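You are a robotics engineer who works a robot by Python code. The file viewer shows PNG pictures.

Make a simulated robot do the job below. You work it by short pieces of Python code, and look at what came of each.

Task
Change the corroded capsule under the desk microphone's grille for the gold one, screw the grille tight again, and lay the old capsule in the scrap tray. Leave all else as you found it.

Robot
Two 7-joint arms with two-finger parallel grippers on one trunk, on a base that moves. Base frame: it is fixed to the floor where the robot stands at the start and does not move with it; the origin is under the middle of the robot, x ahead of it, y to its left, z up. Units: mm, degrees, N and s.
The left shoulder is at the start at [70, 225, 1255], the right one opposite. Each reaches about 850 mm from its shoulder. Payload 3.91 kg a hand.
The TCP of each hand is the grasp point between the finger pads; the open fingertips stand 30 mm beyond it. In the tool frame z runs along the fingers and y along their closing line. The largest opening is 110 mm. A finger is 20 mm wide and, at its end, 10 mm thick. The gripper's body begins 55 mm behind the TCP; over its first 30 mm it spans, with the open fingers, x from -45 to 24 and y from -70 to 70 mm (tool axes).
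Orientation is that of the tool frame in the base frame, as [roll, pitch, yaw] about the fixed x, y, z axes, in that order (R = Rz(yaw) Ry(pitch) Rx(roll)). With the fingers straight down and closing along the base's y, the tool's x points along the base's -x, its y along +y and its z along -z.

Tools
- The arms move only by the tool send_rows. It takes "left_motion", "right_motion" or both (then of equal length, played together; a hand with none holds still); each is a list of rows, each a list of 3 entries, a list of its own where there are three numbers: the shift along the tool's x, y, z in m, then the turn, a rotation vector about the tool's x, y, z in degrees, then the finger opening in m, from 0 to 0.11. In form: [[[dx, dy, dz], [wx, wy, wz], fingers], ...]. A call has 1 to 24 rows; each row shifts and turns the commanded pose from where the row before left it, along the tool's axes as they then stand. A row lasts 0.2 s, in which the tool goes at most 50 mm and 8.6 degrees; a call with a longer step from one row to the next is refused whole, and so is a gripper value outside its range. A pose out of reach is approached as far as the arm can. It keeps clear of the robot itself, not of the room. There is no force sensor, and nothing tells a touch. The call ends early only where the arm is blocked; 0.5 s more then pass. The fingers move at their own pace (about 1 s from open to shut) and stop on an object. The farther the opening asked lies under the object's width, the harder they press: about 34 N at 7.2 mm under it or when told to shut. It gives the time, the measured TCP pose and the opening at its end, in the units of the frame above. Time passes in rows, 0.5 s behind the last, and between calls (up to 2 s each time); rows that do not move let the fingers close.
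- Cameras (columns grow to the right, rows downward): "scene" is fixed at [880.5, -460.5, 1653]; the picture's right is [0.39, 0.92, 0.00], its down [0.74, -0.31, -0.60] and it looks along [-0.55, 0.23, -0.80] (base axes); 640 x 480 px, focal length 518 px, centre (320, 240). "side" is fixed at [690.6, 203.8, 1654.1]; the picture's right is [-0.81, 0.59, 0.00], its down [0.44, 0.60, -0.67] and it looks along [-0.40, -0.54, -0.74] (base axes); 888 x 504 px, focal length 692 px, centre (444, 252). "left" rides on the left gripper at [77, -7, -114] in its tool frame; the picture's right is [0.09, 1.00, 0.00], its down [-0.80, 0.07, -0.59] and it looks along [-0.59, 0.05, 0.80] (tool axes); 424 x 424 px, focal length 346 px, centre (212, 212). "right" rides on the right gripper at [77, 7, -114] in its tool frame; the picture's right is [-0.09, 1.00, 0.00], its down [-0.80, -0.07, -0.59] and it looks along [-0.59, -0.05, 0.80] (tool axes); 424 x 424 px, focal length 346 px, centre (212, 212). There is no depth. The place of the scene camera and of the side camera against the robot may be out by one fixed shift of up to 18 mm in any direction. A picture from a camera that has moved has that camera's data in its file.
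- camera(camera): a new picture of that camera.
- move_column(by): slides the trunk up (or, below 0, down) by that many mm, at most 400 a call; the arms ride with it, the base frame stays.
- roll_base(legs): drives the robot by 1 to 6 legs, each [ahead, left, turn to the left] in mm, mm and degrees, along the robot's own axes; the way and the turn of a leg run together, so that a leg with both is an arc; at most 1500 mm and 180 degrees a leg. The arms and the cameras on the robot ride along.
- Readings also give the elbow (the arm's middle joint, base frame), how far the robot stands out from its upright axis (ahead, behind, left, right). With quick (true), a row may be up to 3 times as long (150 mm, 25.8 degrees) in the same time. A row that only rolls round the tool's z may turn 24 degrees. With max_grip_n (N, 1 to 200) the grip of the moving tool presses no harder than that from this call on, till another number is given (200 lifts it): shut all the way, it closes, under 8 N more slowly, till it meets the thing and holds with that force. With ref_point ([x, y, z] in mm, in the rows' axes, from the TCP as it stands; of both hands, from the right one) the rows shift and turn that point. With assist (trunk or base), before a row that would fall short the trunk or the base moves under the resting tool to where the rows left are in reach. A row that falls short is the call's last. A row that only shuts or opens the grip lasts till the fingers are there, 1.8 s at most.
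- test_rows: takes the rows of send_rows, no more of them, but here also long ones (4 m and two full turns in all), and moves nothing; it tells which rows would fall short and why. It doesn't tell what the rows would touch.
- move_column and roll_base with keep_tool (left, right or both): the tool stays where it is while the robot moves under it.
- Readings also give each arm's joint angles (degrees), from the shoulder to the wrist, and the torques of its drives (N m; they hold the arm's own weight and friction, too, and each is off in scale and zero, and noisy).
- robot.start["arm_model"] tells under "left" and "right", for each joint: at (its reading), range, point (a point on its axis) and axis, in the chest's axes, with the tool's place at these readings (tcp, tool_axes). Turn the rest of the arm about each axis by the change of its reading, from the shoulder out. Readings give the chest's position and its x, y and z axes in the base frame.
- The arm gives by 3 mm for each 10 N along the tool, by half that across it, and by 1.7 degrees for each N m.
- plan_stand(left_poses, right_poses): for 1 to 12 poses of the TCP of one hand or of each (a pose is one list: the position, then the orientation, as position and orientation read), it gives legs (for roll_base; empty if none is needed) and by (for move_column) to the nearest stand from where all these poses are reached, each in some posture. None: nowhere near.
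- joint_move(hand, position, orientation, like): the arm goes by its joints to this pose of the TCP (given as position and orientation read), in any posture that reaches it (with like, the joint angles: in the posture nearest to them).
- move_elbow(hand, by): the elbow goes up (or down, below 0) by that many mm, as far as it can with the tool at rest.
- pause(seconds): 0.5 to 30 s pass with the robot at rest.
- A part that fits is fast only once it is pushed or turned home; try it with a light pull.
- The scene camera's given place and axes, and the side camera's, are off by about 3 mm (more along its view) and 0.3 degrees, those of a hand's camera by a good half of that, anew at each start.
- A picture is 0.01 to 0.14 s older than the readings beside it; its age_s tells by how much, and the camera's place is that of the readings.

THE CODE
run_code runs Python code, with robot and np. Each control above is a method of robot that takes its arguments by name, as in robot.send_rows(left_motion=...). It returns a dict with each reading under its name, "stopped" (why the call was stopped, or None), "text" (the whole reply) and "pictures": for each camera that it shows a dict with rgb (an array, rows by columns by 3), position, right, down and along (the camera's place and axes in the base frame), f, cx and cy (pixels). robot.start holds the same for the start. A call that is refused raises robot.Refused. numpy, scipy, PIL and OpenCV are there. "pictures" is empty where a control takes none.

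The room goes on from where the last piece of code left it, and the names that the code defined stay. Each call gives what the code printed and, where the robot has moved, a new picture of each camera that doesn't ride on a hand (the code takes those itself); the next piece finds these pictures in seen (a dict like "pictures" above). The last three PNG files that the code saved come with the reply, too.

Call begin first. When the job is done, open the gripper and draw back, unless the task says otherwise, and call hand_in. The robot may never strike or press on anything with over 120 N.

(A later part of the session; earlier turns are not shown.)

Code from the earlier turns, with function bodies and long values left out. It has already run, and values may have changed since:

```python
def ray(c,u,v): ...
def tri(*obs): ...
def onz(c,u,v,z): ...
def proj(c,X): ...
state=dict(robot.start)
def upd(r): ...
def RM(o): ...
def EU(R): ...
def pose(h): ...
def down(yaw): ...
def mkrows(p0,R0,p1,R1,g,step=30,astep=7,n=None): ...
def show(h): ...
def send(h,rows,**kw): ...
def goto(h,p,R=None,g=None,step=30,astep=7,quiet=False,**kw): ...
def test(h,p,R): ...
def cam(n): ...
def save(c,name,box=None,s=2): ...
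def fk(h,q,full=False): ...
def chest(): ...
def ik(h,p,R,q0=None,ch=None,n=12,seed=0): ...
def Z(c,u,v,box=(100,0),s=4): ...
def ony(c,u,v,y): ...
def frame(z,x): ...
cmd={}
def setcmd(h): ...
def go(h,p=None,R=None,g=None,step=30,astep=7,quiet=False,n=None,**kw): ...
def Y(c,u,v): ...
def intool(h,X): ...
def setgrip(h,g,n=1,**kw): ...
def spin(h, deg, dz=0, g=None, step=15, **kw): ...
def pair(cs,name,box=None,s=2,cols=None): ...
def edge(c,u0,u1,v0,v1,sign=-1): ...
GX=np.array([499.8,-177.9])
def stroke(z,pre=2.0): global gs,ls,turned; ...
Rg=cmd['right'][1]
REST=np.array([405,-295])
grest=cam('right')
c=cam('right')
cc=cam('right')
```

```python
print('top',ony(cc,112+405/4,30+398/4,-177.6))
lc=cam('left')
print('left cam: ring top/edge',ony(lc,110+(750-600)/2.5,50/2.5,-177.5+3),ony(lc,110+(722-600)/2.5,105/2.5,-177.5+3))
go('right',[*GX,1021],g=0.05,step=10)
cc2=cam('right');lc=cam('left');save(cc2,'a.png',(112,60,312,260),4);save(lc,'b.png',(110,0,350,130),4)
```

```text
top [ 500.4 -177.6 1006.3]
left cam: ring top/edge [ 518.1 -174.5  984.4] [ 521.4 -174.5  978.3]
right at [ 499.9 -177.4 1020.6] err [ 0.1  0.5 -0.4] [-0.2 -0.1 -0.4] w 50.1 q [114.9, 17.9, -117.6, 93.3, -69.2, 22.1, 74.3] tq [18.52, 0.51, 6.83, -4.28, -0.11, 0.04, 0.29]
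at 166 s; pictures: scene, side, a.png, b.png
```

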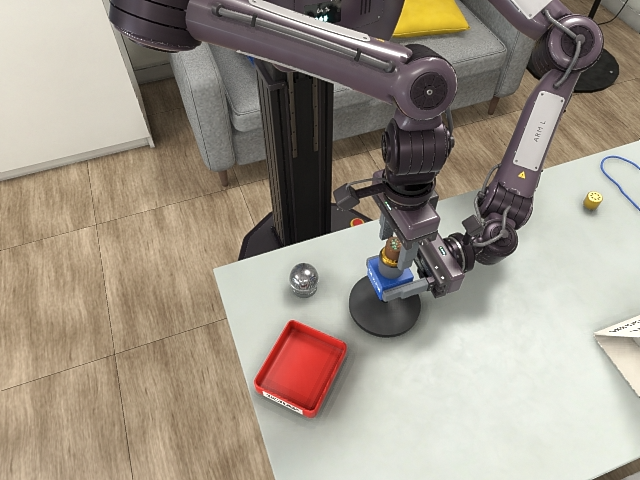

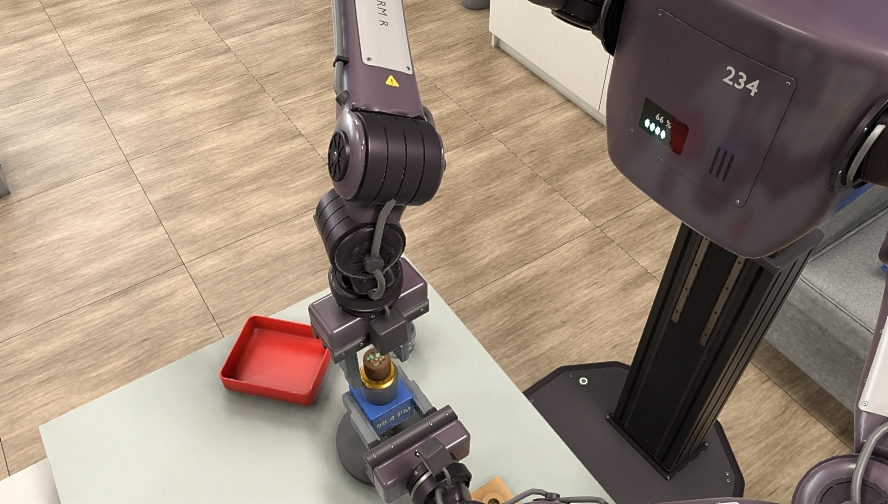

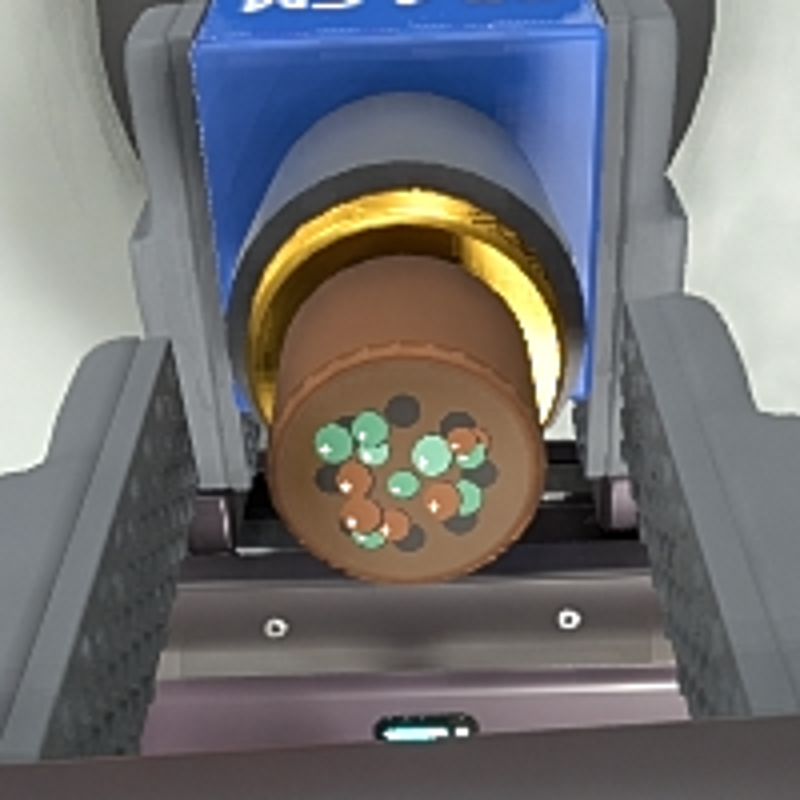

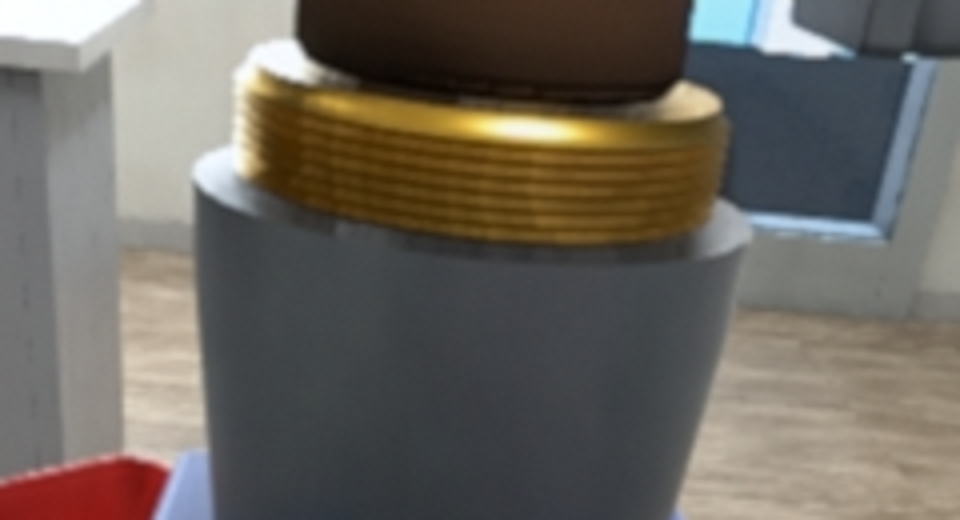

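```python
Lseat=lc;Rseat=cc2
go('right',[*GX,1018.5],g=0.036,n=3)
setgrip('right',0.0,max_grip_n=7)
setgrip('right',0.0,n=3,max_grip_n=200)
ls=[cam('left')];Rold=cam('right')
for z in(1020.5,1022.5,1024.5):
    go('right',[*GX,z],n=3);ls.append(cam('left'))
pair(ls,'b.png',(110,0,350,100),2.5,2);save(Rold,'a.png',(112,60,312,260),4)
```

```text
right at [ 499.8 -176.9 1020.5] err [0. 1. 2.] [-0.2  0.  -0.4] w 36.4 q [114.8, 17.9, -117.7, 93.3, -69.1, 22.0, 74.3] tq [17.99, 1.03, 6.92, -4.35, -0.06, -0.02, 0.25]
right w 29.5 [499.5, -177.4, 1020.4] tq [18.38, 0.54, 6.81, -4.56, -0.15, 0.1, 0.22]
right w 28.2 [501.2, -178.2, 1019.3] tq [19.05, 0.14, 6.8, -3.9, -0.21, 0.04, 0.26]
right at [ 500.1 -178.1 1021.5] err [ 0.3 -0.2  1. ] [-0.1 -0.4 -0.4] w 28.2 q [114.9, 18.2, -117.5, 93.8, -69.1, 21.7, 74.5] tq [18.38, 0.56, 6.44, -4.54, -0.16, 0.11, 0.22]
right at [ 500.3 -179.1 1022.3] err [ 0.5 -1.2 -0.2] [-0.1 -0.4 -0.4] w 28.2 q [115.1, 18.3, -117.4, 93.8, -69.3, 21.9, 74.4] tq [18.79, 0.68, 6.52, -4.38, -0.26, 0.11, 0.19]
right at [ 501.5 -177.1 1025.2] err [1.7 0.8 0.7] [-0.1 -0.4 -0.4] w 28.2 q [115.4, 18.2, -117.3, 93.7, -69.6, 22.1, 74.3] tq [18.12, 0.83, 6.69, -4.23, -0.05, -0.03, 0.17]
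at 173 s; pictures: scene, side, b.png, a.png
```

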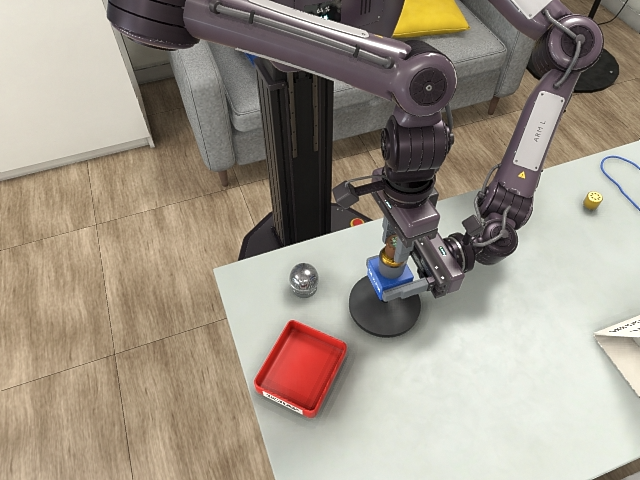

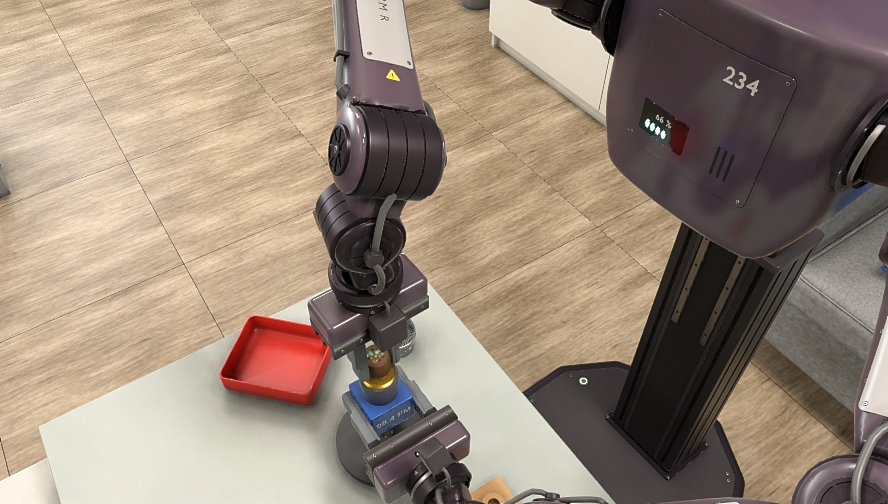

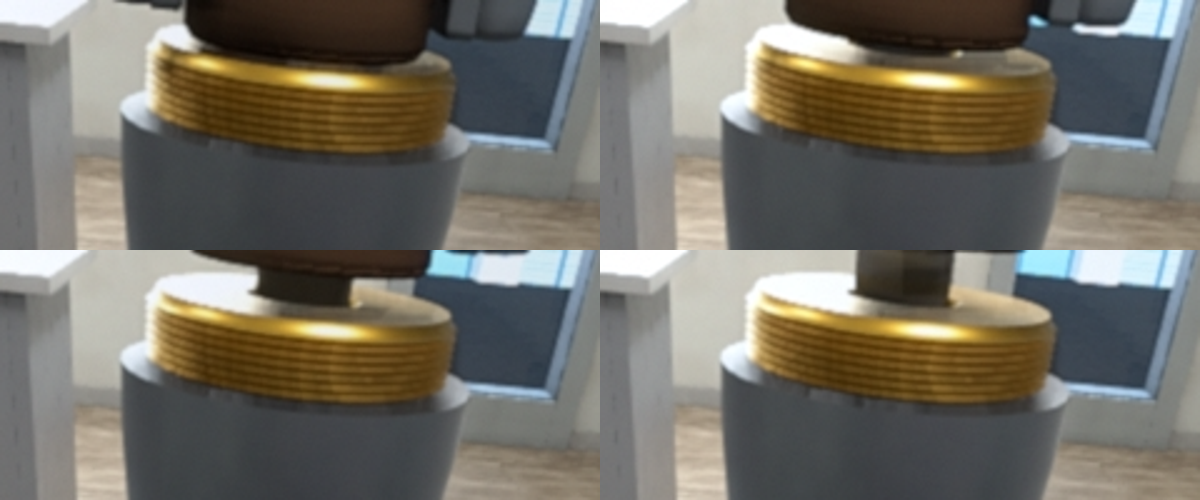

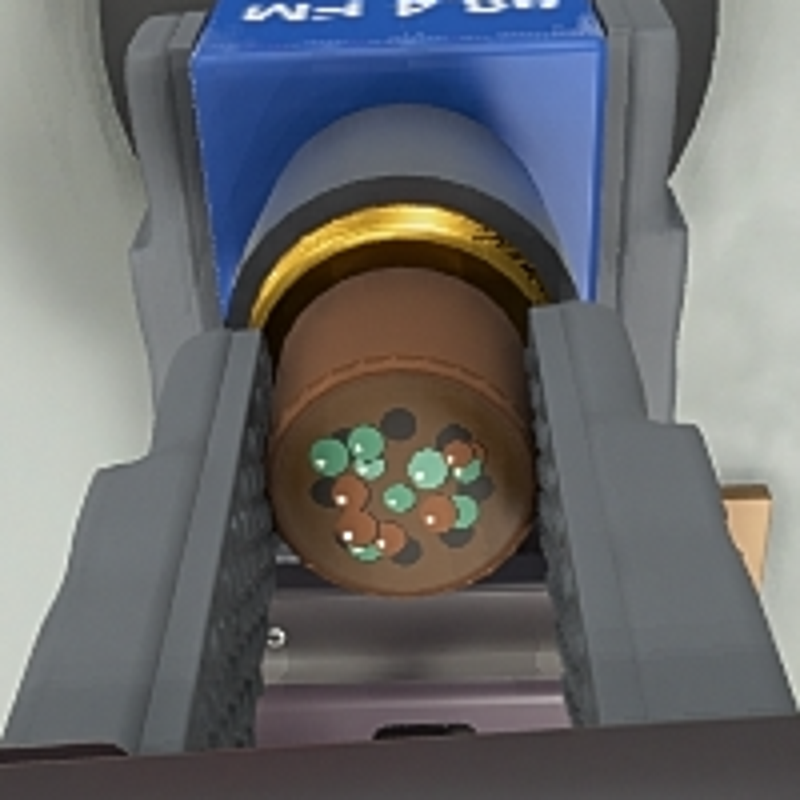

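```python
go('right',[*GX,1040],step=3);Lemp=cam('left')
go('right',[*GX,1075],step=8);Remp=cam('right');Lemp=cam('left')
save(Remp,'a.png',(112,30,312,230),4);save(Lemp,'b.png',(110,0,350,130),4)
go('right',[555,-352,1075],step=20)
go('right',[555,-352,940],down(300),step=20)
ct=cam('right');save(ct,'c.png')
```

```text
right at [ 501.2 -176.  1040.2] err [1.4 1.9 0.2] [-0.1 -0.4 -0.4] w 28.2 q [117.7, 18.0, -117.3, 93.8, -70.0, 24.4, 74.4] tq [18.33, 0.65, 6.72, -4.37, -0.21, 0.1, 0.28]
right at [ 500.2 -177.8 1076. ] err [0.4 0.1 1. ] [-0.1 -0.4 -0.4] w 28.2 q [121.7, 18.3, -116.5, 93.9, -72.3, 28.2, 73.6] tq [17.81, 0.53, 6.78, -5.13, -0.23, 0.14, 0.16]
right at [ 554.9 -351.1 1075.7] err [-0.1  0.9  0.7] [-0.1 -0.4 -0.4] w 28.2 q [125.7, 32.9, -130.7, 85.8, -72.6, 30.1, 47.6] tq [18.52, -3.36, 6.48, -5.09, -0.16, -0.03, 0.31]
right at [ 553.2 -350.8  941. ] err [-1.8  1.2  1. ] [-0.11 -0.41 -0.5 ] w 28.2 q [106.1, 35.4, -125.3, 83.6, -65.4, 15.2, 18.1] tq [20.05, -1.21, 6.48, -3.13, -0.03, -0.01, 0.28]
at 180 s; pictures: scene, side, a.png, b.png, c.png
```

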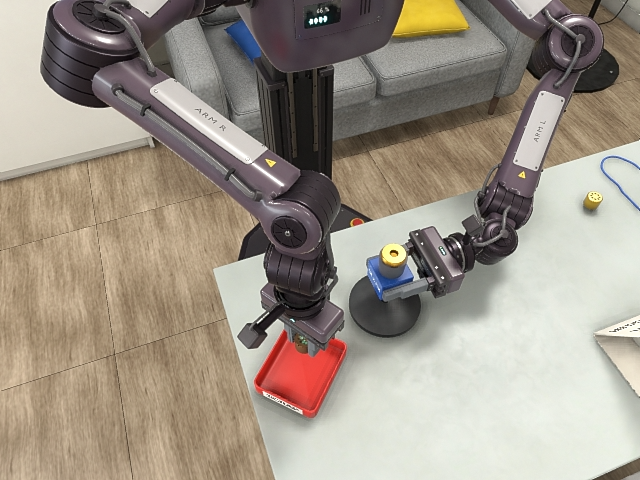

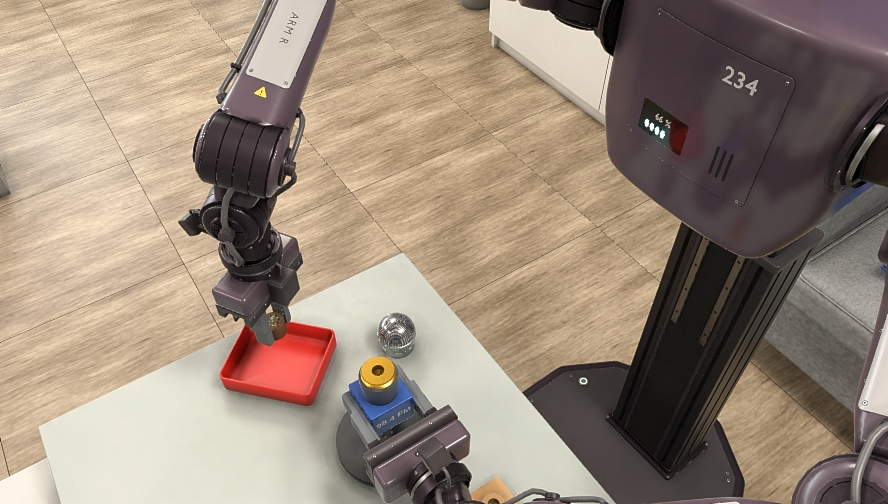

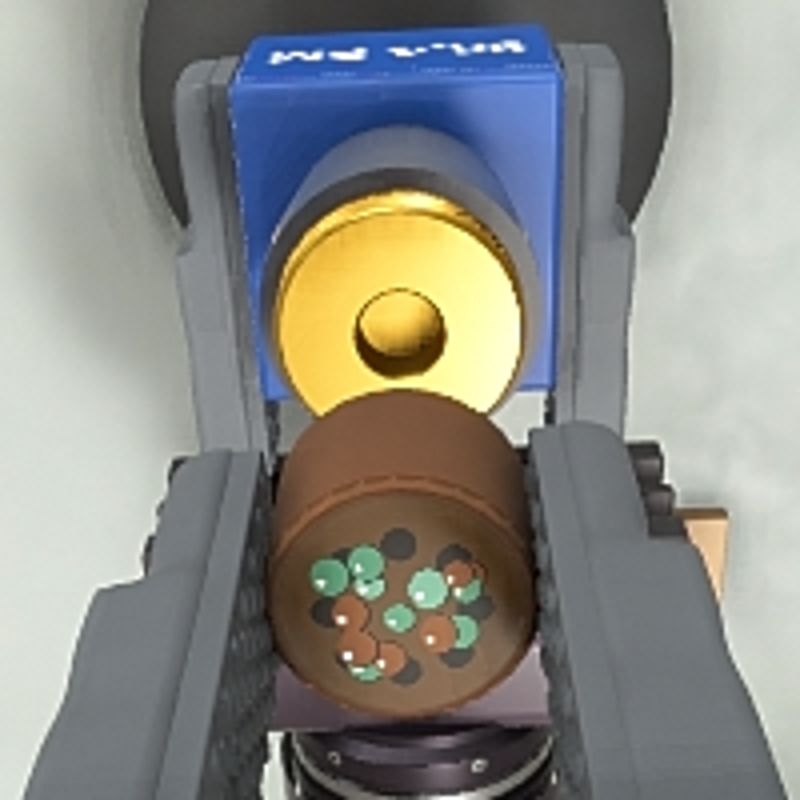

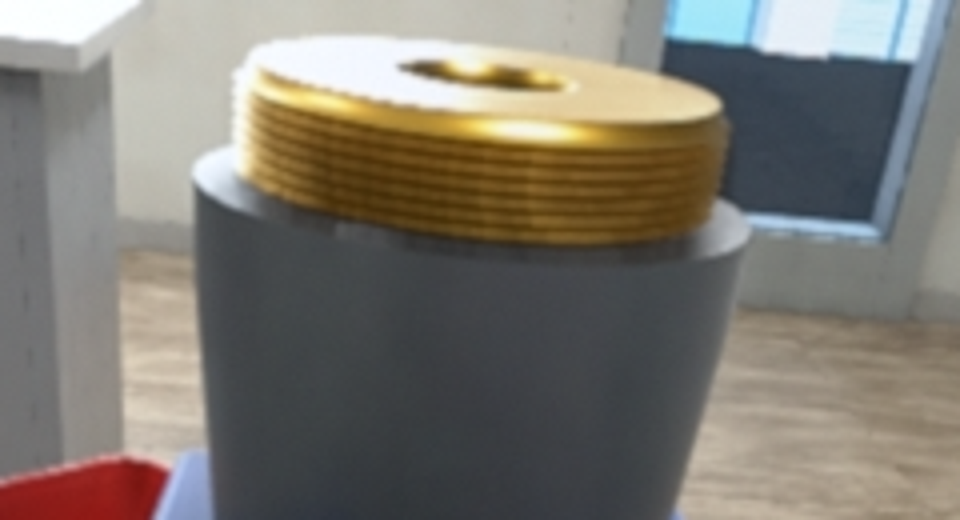

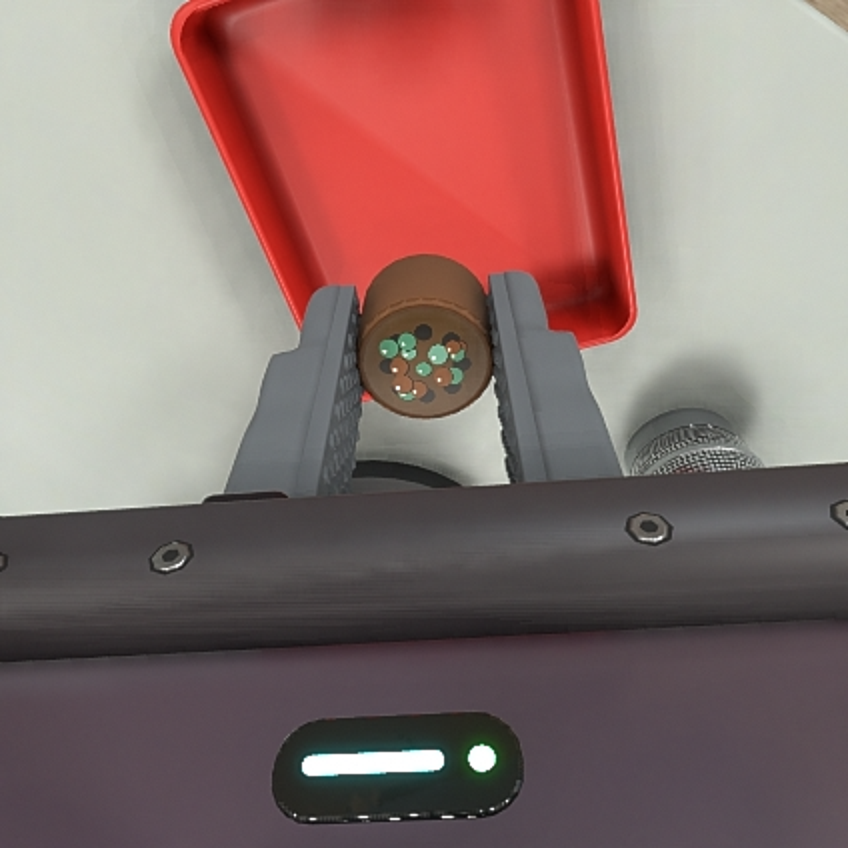

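```python
print('tray corners',[onz(ct,u/2,v/2,845) for u,v in[(172,10),(637,335),(365,400)]])
go('right',[555,-352,1075],step=25)
Lholdcmd=cmd['left']
setgrip('left',0.060,n=2)
setgrip('left',0.085,n=2)
Lrel=cam('left')
go('left',[505,-80,924],step=12)
go('left',[480,30,930],step=20)
go('left',[450,110,905],step=20)
c=cam('left');save(c,'a.png');pair([Lemp,Lrel],'b.png',(110,0,350,220),2.5,2)
HOLE=np.array([447.5,-26])
print(ik('right',[*HOLE,875],down(0),state['right_joint angles']))
test('right',[*HOLE,1075],down(0))
```

```text
tray corners [array([ 637.1, -375.2,  845. ]), array([ 470.9, -345.5,  845. ]), array([ 545.7, -281.5,  845. ])]
right at [ 553.2 -351.4 1076.7] err [-1.8  0.6  1.7] [ 0.14 -0.04 -0.5 ] w 28.2 q [122.3, 34.6, -125.2, 84.5, -76.9, 27.3, 15.6] tq [18.4, -2.56, 6.81, -4.99, -0.22, 0.12, 0.2]
left w 59.9 [500.9, -172.0, 922.9] tq [11.35, 1.2, 4.24, 1.64, 1.36, 0.35, 0.09]
left w 84.6 [500.8, -174.2, 922.8] tq [11.24, 0.83, 4.41, 1.59, 1.37, 0.35, 0.11]
left at [504.  -78.6 921.2] err [-1.   1.4 -2.8] [-0.2   0.22  0.2 ] w 84.6 q [62.8, 37.7, -111.2, 72.3, 27.5, 56.9, -107.8] tq [11.22, 2.65, 4.25, 1.39, 1.2, 0.26, 0.08]
left at [480.3  32.4 927.9] err [ 0.3  2.4 -2.1] [-0.08  0.06 -0.1 ] w 84.6 q [62.5, 51.7, -111.7, 75.8, 30.2, 67.5, -107.3] tq [9.5, 6.55, 4.06, 0.71, 1.19, 0.39, 0.16]
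left at [451.3 109.7 904.4] err [ 1.3 -0.3 -0.6] [-0.16  0.11 -0.1 ] w 84.6 q [54.4, 57.1, -106.9, 70.5, 34.0, 78.0, -106.8] tq [9.0, 8.67, 3.4, 0.5, 0.98, 0.3, 0.06]
[(array([  91.,   -7., -115.,   74.,  -66.,    8.,   -8.]), 16, array([ 367., -277., 1252.]))]
every row is in reach
at 191 s; pictures: scene, side, a.png, b.png
```

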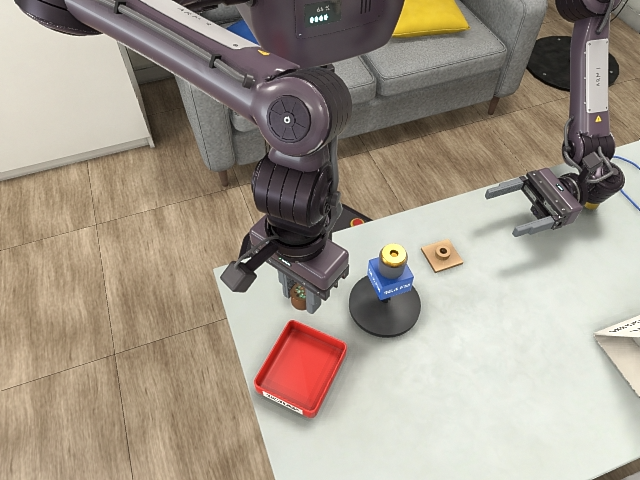

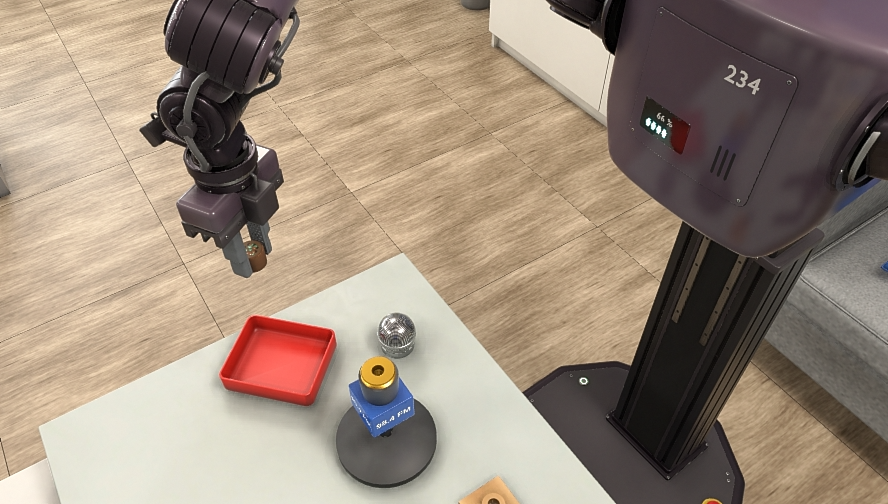

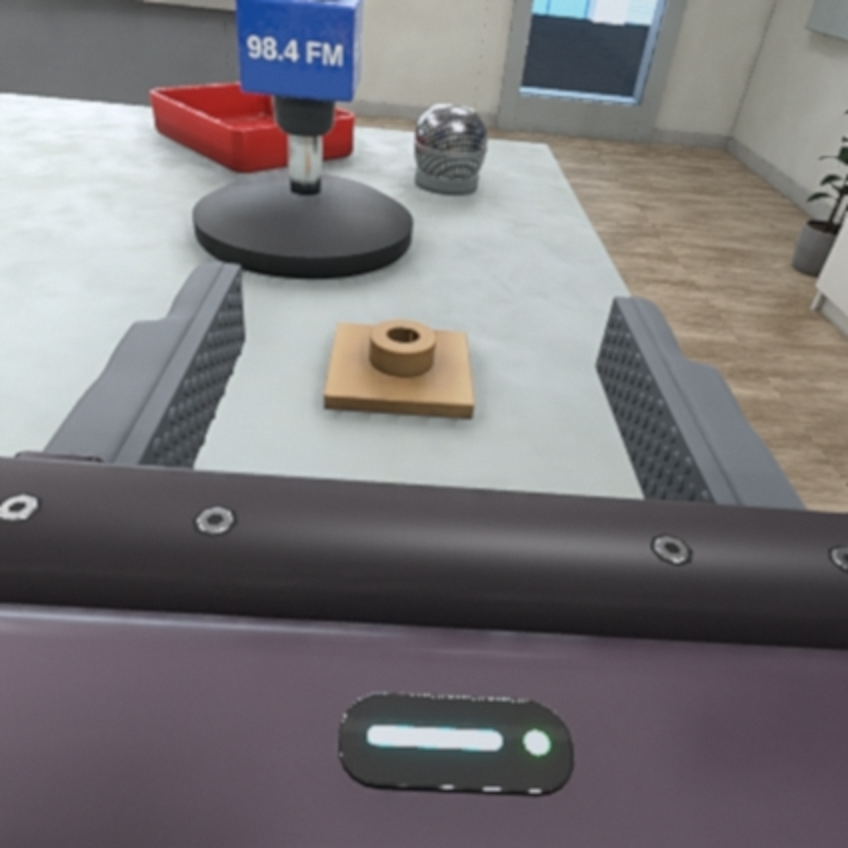

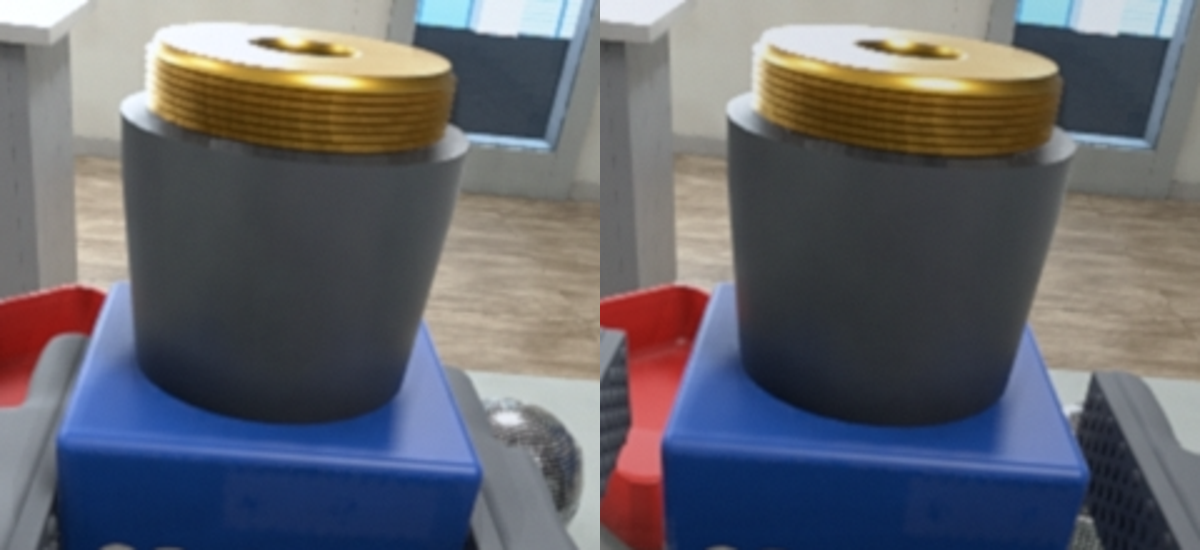

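```python
go('left',[450,110,940],step=10)
go('left',[450,70,930],step=10)
go('right',[*HOLE,1075],down(0),step=20)
go('right',[*HOLE,920],step=20)
a=cam('right');b=cam('left');save(a,'a.png',(112,30,312,230),4);save(b,'b.png')
```

```text
left at [451.7 111.2 938.9] err [ 1.7  1.2 -1.1] [-0.12  0.16 -0.  ] w 84.6 q [61.6, 61.9, -111.5, 77.9, 32.8, 75.7, -106.0] tq [8.22, 7.52, 3.75, 0.44, 1.08, 0.39, 0.09]
left at [450.1  72.1 929.9] err [ 0.1  2.1 -0.1] [-0.15  0.13 -0.1 ] w 84.6 q [63.0, 58.4, -114.5, 79.9, 31.9, 70.3, -108.4] tq [8.63, 6.88, 3.94, 0.83, 1.13, 0.41, 0.14]
right at [ 447.2  -22.9 1074.5] err [-0.3  3.1 -0.5] [-0.1  0.  -0.4] w 28.2 q [123.5, -5.0, -113.2, 85.8, -66.1, 34.8, 1.7] tq [17.01, 4.78, 5.42, -6.0, -0.27, 0.11, 0.22]
right at [449.  -24.5 918.8] err [ 1.5  1.5 -1.2] [-0.1  0.  -0.4] w 28.2 q [106.3, -9.7, -123.8, 81.9, -55.6, 20.4, 3.5] tq [16.89, 1.73, 5.53, -4.69, -0.1, 0.08, 0.18]
at 200 s; pictures: scene, side, a.png, b.png
```

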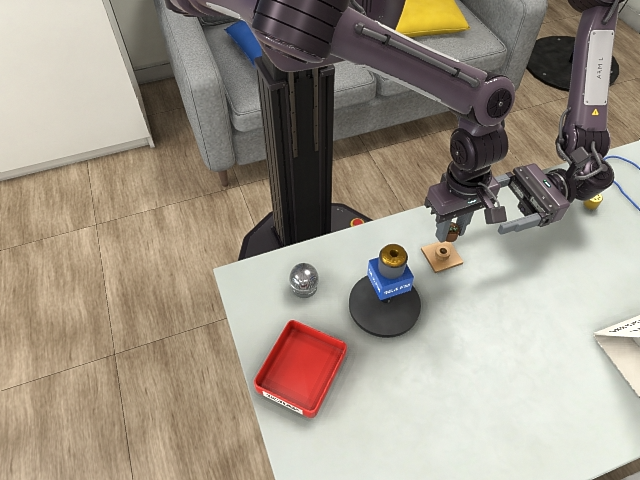

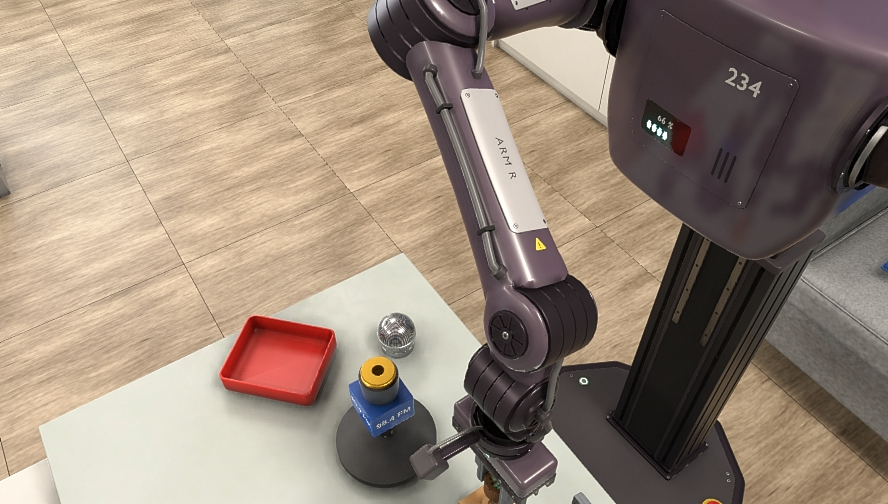

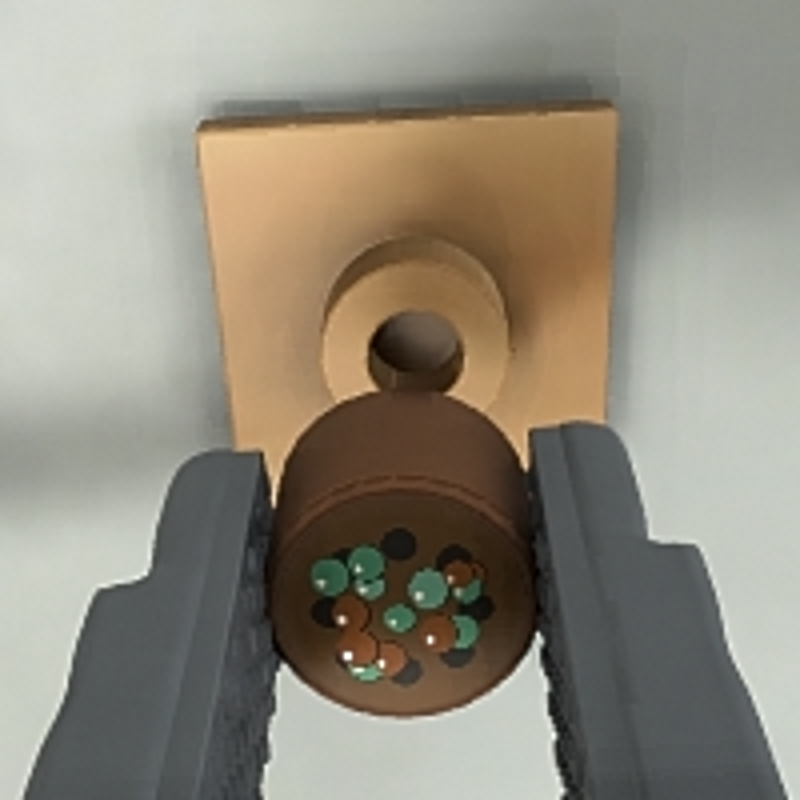

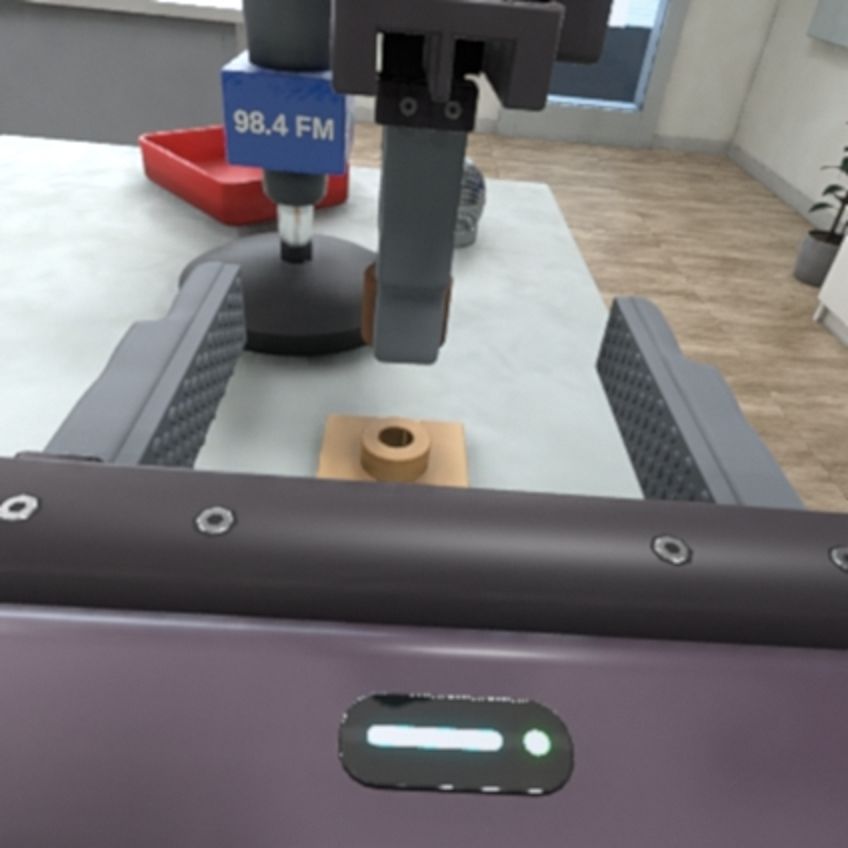

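```python
CAMT={'left':dict(position=np.array([77,-7,-114.])),'right':dict(position=np.array([77,7,-114.]))}
def camtool(h,c):
    p,R=pose(h)
    return dict(position=R.T@(c['position']-p),right=R.T@c['right'],down=R.T@c['down'],along=R.T@c['along'],f=c['f'],cx=c['cx'],cy=c['cy'])
CR=camtool('right',a);CL=camtool('left',b);print(CR,CL)
def tz(C,u,v,z):
    p,d=ray(C,u,v);return (p+d*(z-p[2])/d[2]).round(2)
print('socket',tz(CR,112+401/4,30+332/4,92), tz(CR,112+356/4,30+334/4,92),tz(CR,112+446/4,30+330/4,92))
print('hole',tz(CR,112+416/4,30+357/4,83),tz(CR,112+368/4,30+359/4,83),tz(CR,112+464/4,30+355/4,83))
print('capsule top',tz(CR,112+403/4,30+603/4,12.5))
go('left',[450,92,935],step=10)
```

```text
{'position': array([  76.03305424,    4.66948473, -114.6920249 ]), 'right': array([-8.72471617e-02,  9.96234473e-01,  2.38756649e-04]), 'down': array([-0.80271591, -0.07006425, -0.59222319]), 'along': array([-0.58996611, -0.05178883,  0.80571084]), 'f': 346.0, 'cx': 212.0, 'cy': 212.0} {'position': array([  77.38257573,   -9.22465134, -112.96890183]), 'right': array([ 0.08900776,  0.99600775, -0.00491626]), 'down': array([-0.80133549,  0.06860783, -0.59426742]), 'along': array([-0.59159269,  0.05676194,  0.80424155]), 'f': 346.0, 'cx': 212.0, 'cy': 212.0}
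socket [-0.35 -1.91 92.  ] [-6.0e-02 -8.8e+00  9.2e+01] [-0.63  4.98 92.  ]
hole [-1.    0.26 83.  ] [-0.68 -6.85 83.  ] [-1.31  7.37 83.  ]
capsule top [-0.6  -1.74 12.5 ]
left at [451.1  93.5 933.6] err [ 1.1  1.5 -1.4] [-0.17  0.11 -0.  ] w 84.6 q [62.7, 60.3, -113.2, 79.0, 32.2, 73.1, -107.2] tq [8.56, 6.61, 3.76, 0.55, 1.02, 0.26, 0.1]
at 202 s; pictures: scene, side
```

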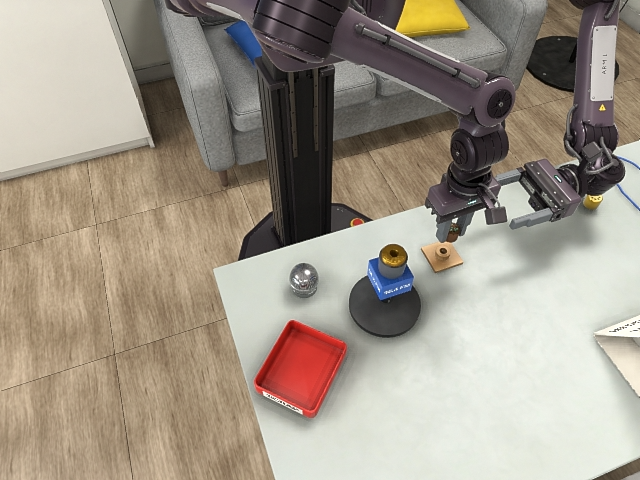

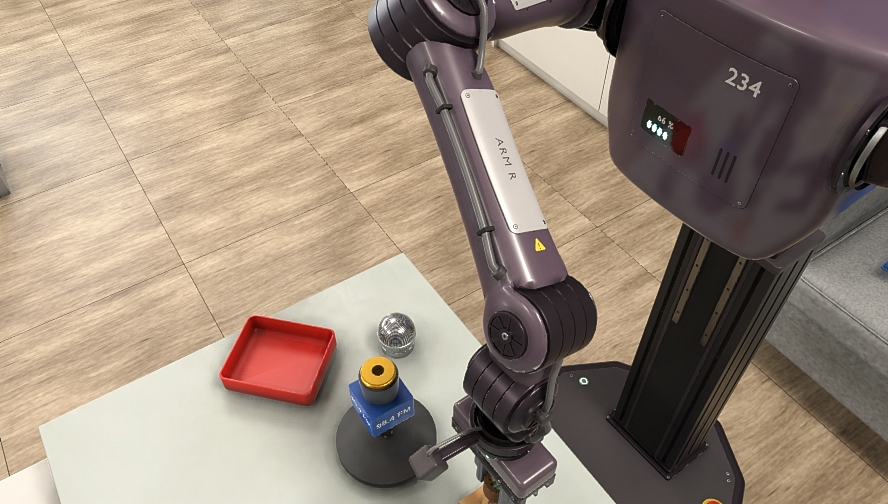

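```python
CR['position']=np.array([77,7,-114.]);CL['position']=np.array([77,-7,-114.])
HOLE=np.array([447.0,-27.8])
go('right',[*HOLE,886],step=8)
a=cam('right');b=cam('left');save(a,'a.png',(152,90,272,210),7)
u,v=proj(b,[447.5,-26,850]);save(b,'b.png',(int(u)-50,int(v)-50,int(u)+50,int(v)+50),8)
```

```text
right at [449.8 -26.2 884.8] err [ 2.8  1.6 -1.2] [-0.1  0.  -0.4] w 28.2 q [100.7, -9.9, -124.6, 78.9, -55.8, 16.6, 1.2] tq [17.73, 0.87, 6.2, -4.06, -0.12, 0.16, 0.23]
at 203 s; pictures: scene, side, a.png, b.png
```

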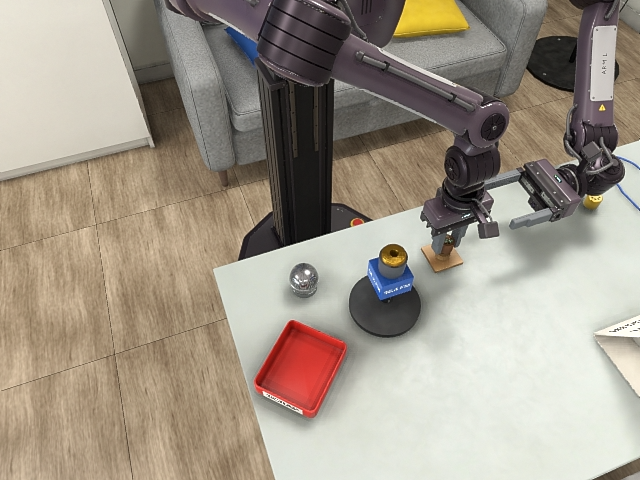

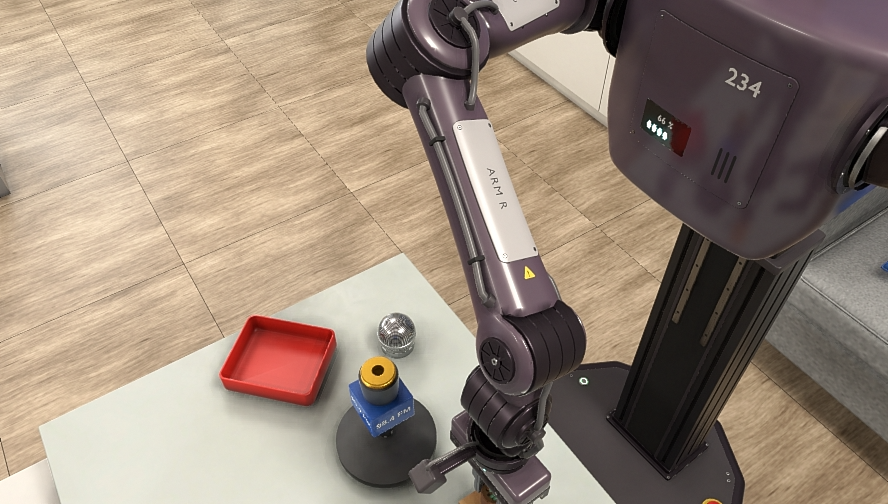

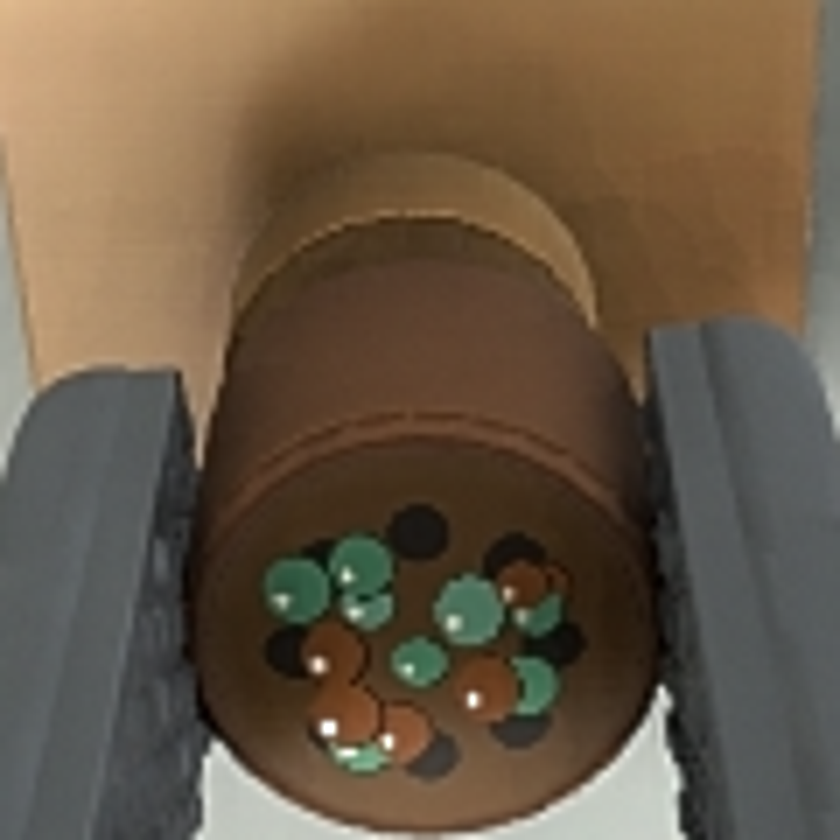

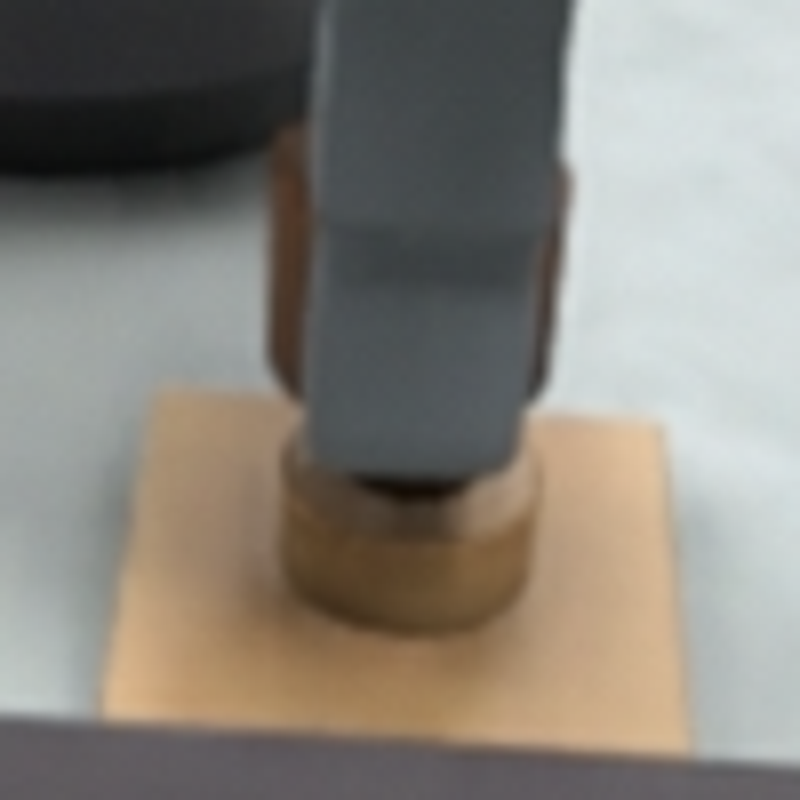

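```python
HOLE=np.array([446.2,-27.3])
for z in (884,882,880,878,876,874,872.5,871,869.5):
    go('right',[*HOLE,z],n=2,quiet=True)
    p=pose('right')[0];print(z,p,round(p[2]-z,1),state['right_joint torques'])
    if p[2]-z>1.6:break
a=cam('right');b=cam('left');save(a,'a.png',(152,90,272,210),7)
save(b,'b.png',(int(u)-50,int(v)-50,int(u)+50,int(v)+50),8)
```

```text
884 [447.9 -27.7 882.7] -1.3 [18.33, 1.79, 6.16, -3.32, -0.07, 0.05, 0.19]
882 [448.6 -25.8 882.5] 0.5 [17.89, 1.2, 5.84, -4.01, -0.08, -0.04, 0.28]
880 [448.4 -26.5 879.9] -0.1 [17.56, 0.99, 6.25, -3.4, -0.15, -0.03, 0.3]
878 [448.1 -27.5 878.1] 0.1 [17.64, 0.92, 5.51, -3.42, -0.2, 0.05, 0.2]
876 [447.7 -26.9 875.6] -0.4 [17.53, 0.89, 6.01, -3.55, -0.16, 0.04, 0.24]
874 [448.  -26.6 873.3] -0.7 [17.64, 1.59, 5.74, -4.04, -0.26, -0.04, 0.17]
872.5 [449.3 -27.  873.1] 0.6 [17.8, 0.69, 5.73, -3.68, -0.1, 0.01, 0.29]
871 [449.  -27.2 873. ] 2.0 [15.29, 0.96, 4.77, -2.9, -0.05, 0.13, 0.23]
at 209 s; pictures: scene, side, a.png, b.png
```

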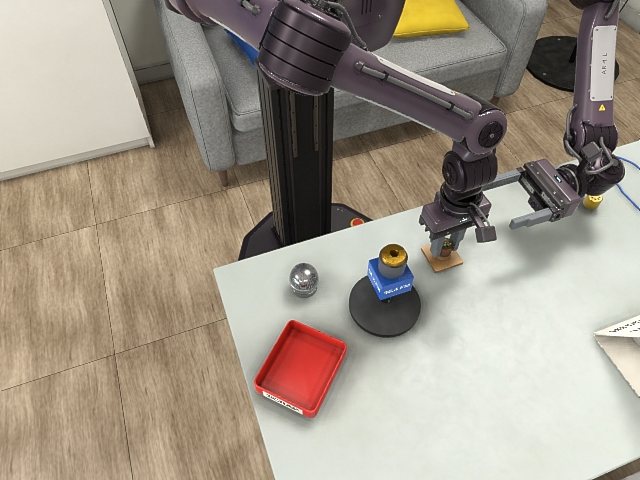

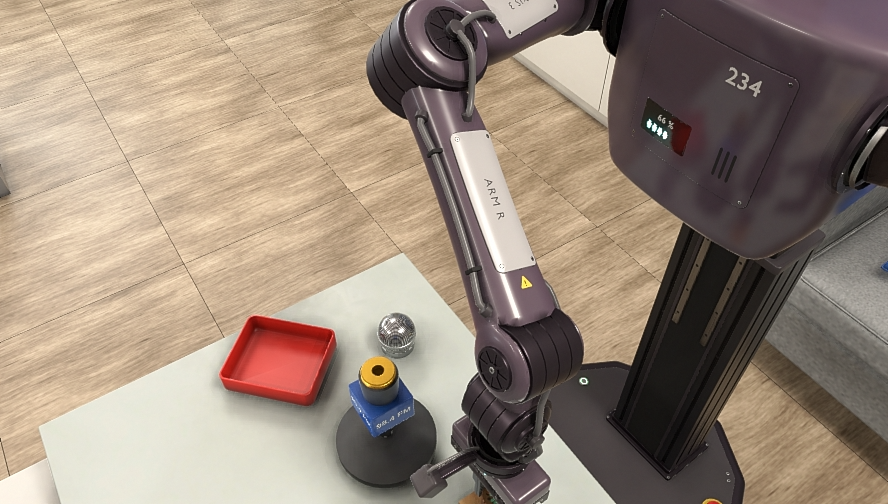

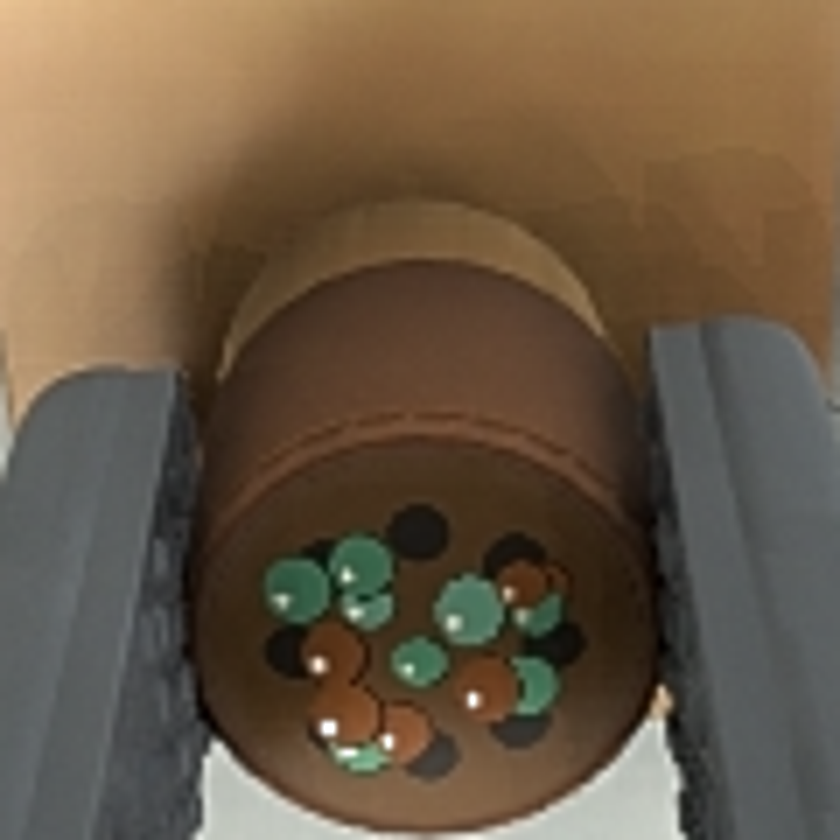

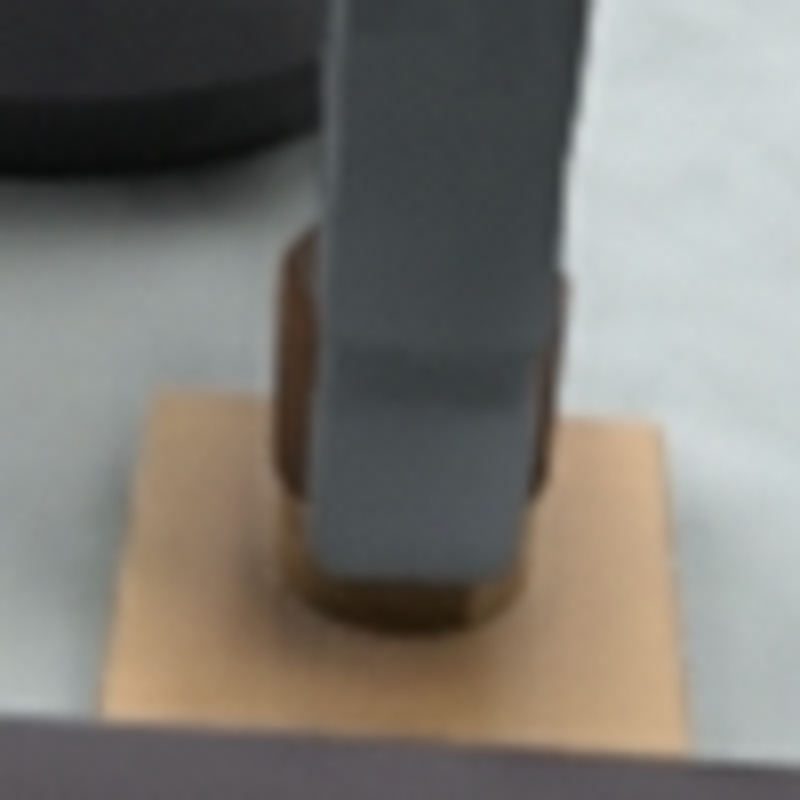

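```python
go('right',[*HOLE,872.3],n=2,quiet=True)
setgrip('right',0.036,n=2);setgrip('right',0.05,n=2)
go('right',[*HOLE,920],step=10)
a=cam('right');save(a,'a.png',(112,30,312,230),4)
go('right',[*HOLE,1080],step=30)
go('right',[480,-330,1090],down(270),step=30)
go('left',[450,92,1020],step=20)
GOLD=np.array([458.1,317.2])
for yaw in(0,45,90,315,270):print(yaw,ik('left',[*GOLD,862],down(yaw),[110,40,-120,100,-70,10,-20]),ik('left',[*GX,1020],down(yaw),[110,20,-120,100,-70,10,-20]))
test('left',[455,200,1020],down(0))
```

```text
right w 35.6 [448.5, -26.0, 871.7] tq [17.75, 0.7, 5.9, -3.89, -0.14, 0.13, 0.24]
right w 50.7 [447.6, -26.3, 873.4] tq [17.88, 0.96, 6.27, -3.74, -0.16, 0.06, 0.22]
right at [448.7 -27.5 918.9] err [ 2.5 -0.2 -1.1] [-0.1 -0.1 -0.3] w 50.7 q [103.5, -7.9, -120.4, 81.1, -60.0, 17.7, 0.6] tq [17.35, 1.56, 6.32, -4.16, -0.2, 0.19, 0.22]
right at [ 447.1  -23.6 1079.9] err [ 0.9  3.7 -0.1] [-0.1 -0.1 -0.3] w 50.7 q [121.2, -4.2, -110.0, 84.6, -70.7, 32.9, -0.8] tq [17.02, 4.83, 6.28, -5.21, -0.25, 0.01, 0.27]
right at [ 481.2 -330.6 1091.7] err [ 1.2 -0.6  1.7] [-0.3 -0.2 -0.2] w 50.7 q [131.7, 40.9, -126.4, 104.9, -75.7, 27.1, 57.8] tq [15.28, -3.63, 6.55, -4.65, -0.26, 0.08, 0.19]
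left at [ 449.2   92.1 1017.5] err [-0.8  0.1 -2.5] [-0.18  0.24 -0.1 ] w 84.6 q [79.8, 69.1, -121.0, 92.6, 25.8, 69.9, -105.6] tq [8.11, 2.73, 4.4, 0.8, 1.2, 0.38, 0.17]
0 [(array([  83.,   67., -105.,   86.,  -68.,   -1.,  -71.]), 16, array([ 203.,  388., 1233.]))] [(array([ 114.,   -8., -120.,   73.,  -64.,   32.,   -8.]), 15, array([ 344.,   60., 1367.]))]
45 [(array([  83.,   67., -105.,   86.,  -68.,   -1.,  -26.]), 16, array([ 203.,  388., 1233.]))] [(array([ 114.,   -8., -120.,   73.,  -64.,   32.,   37.]), 15, array([ 344.,   60., 1367.]))]
90 [(array([  83.,   67., -105.,   86.,  -68.,   -1.,   19.]), 16, array([ 203.,  388., 1233.]))] [(array([ 113.,   -8., -119.,   73.,  -66.,   31.,   81.]), 15, array([ 345.,   61., 1364.]))]
315 [(array([  84.,   67., -107.,   86.,  -68.,   -1., -116.]), 16, array([ 204.,  388., 1236.]))] [(array([ 114.,   -8., -120.,   73.,  -64.,   32.,  -53.]), 15, array([ 344.,   60., 1368.]))]
270 [(array([  90.,   66., -114.,   87.,  -65.,    1., -159.]), 13, array([ 208.,  387., 1246.]))] [(array([ 115.,   -8., -121.,   74.,  -63.,   33.,  -97.]), 15, array([ 343.,   59., 1369.]))]
every row is in reach
at 220 s; pictures: scene, side, a.png
```

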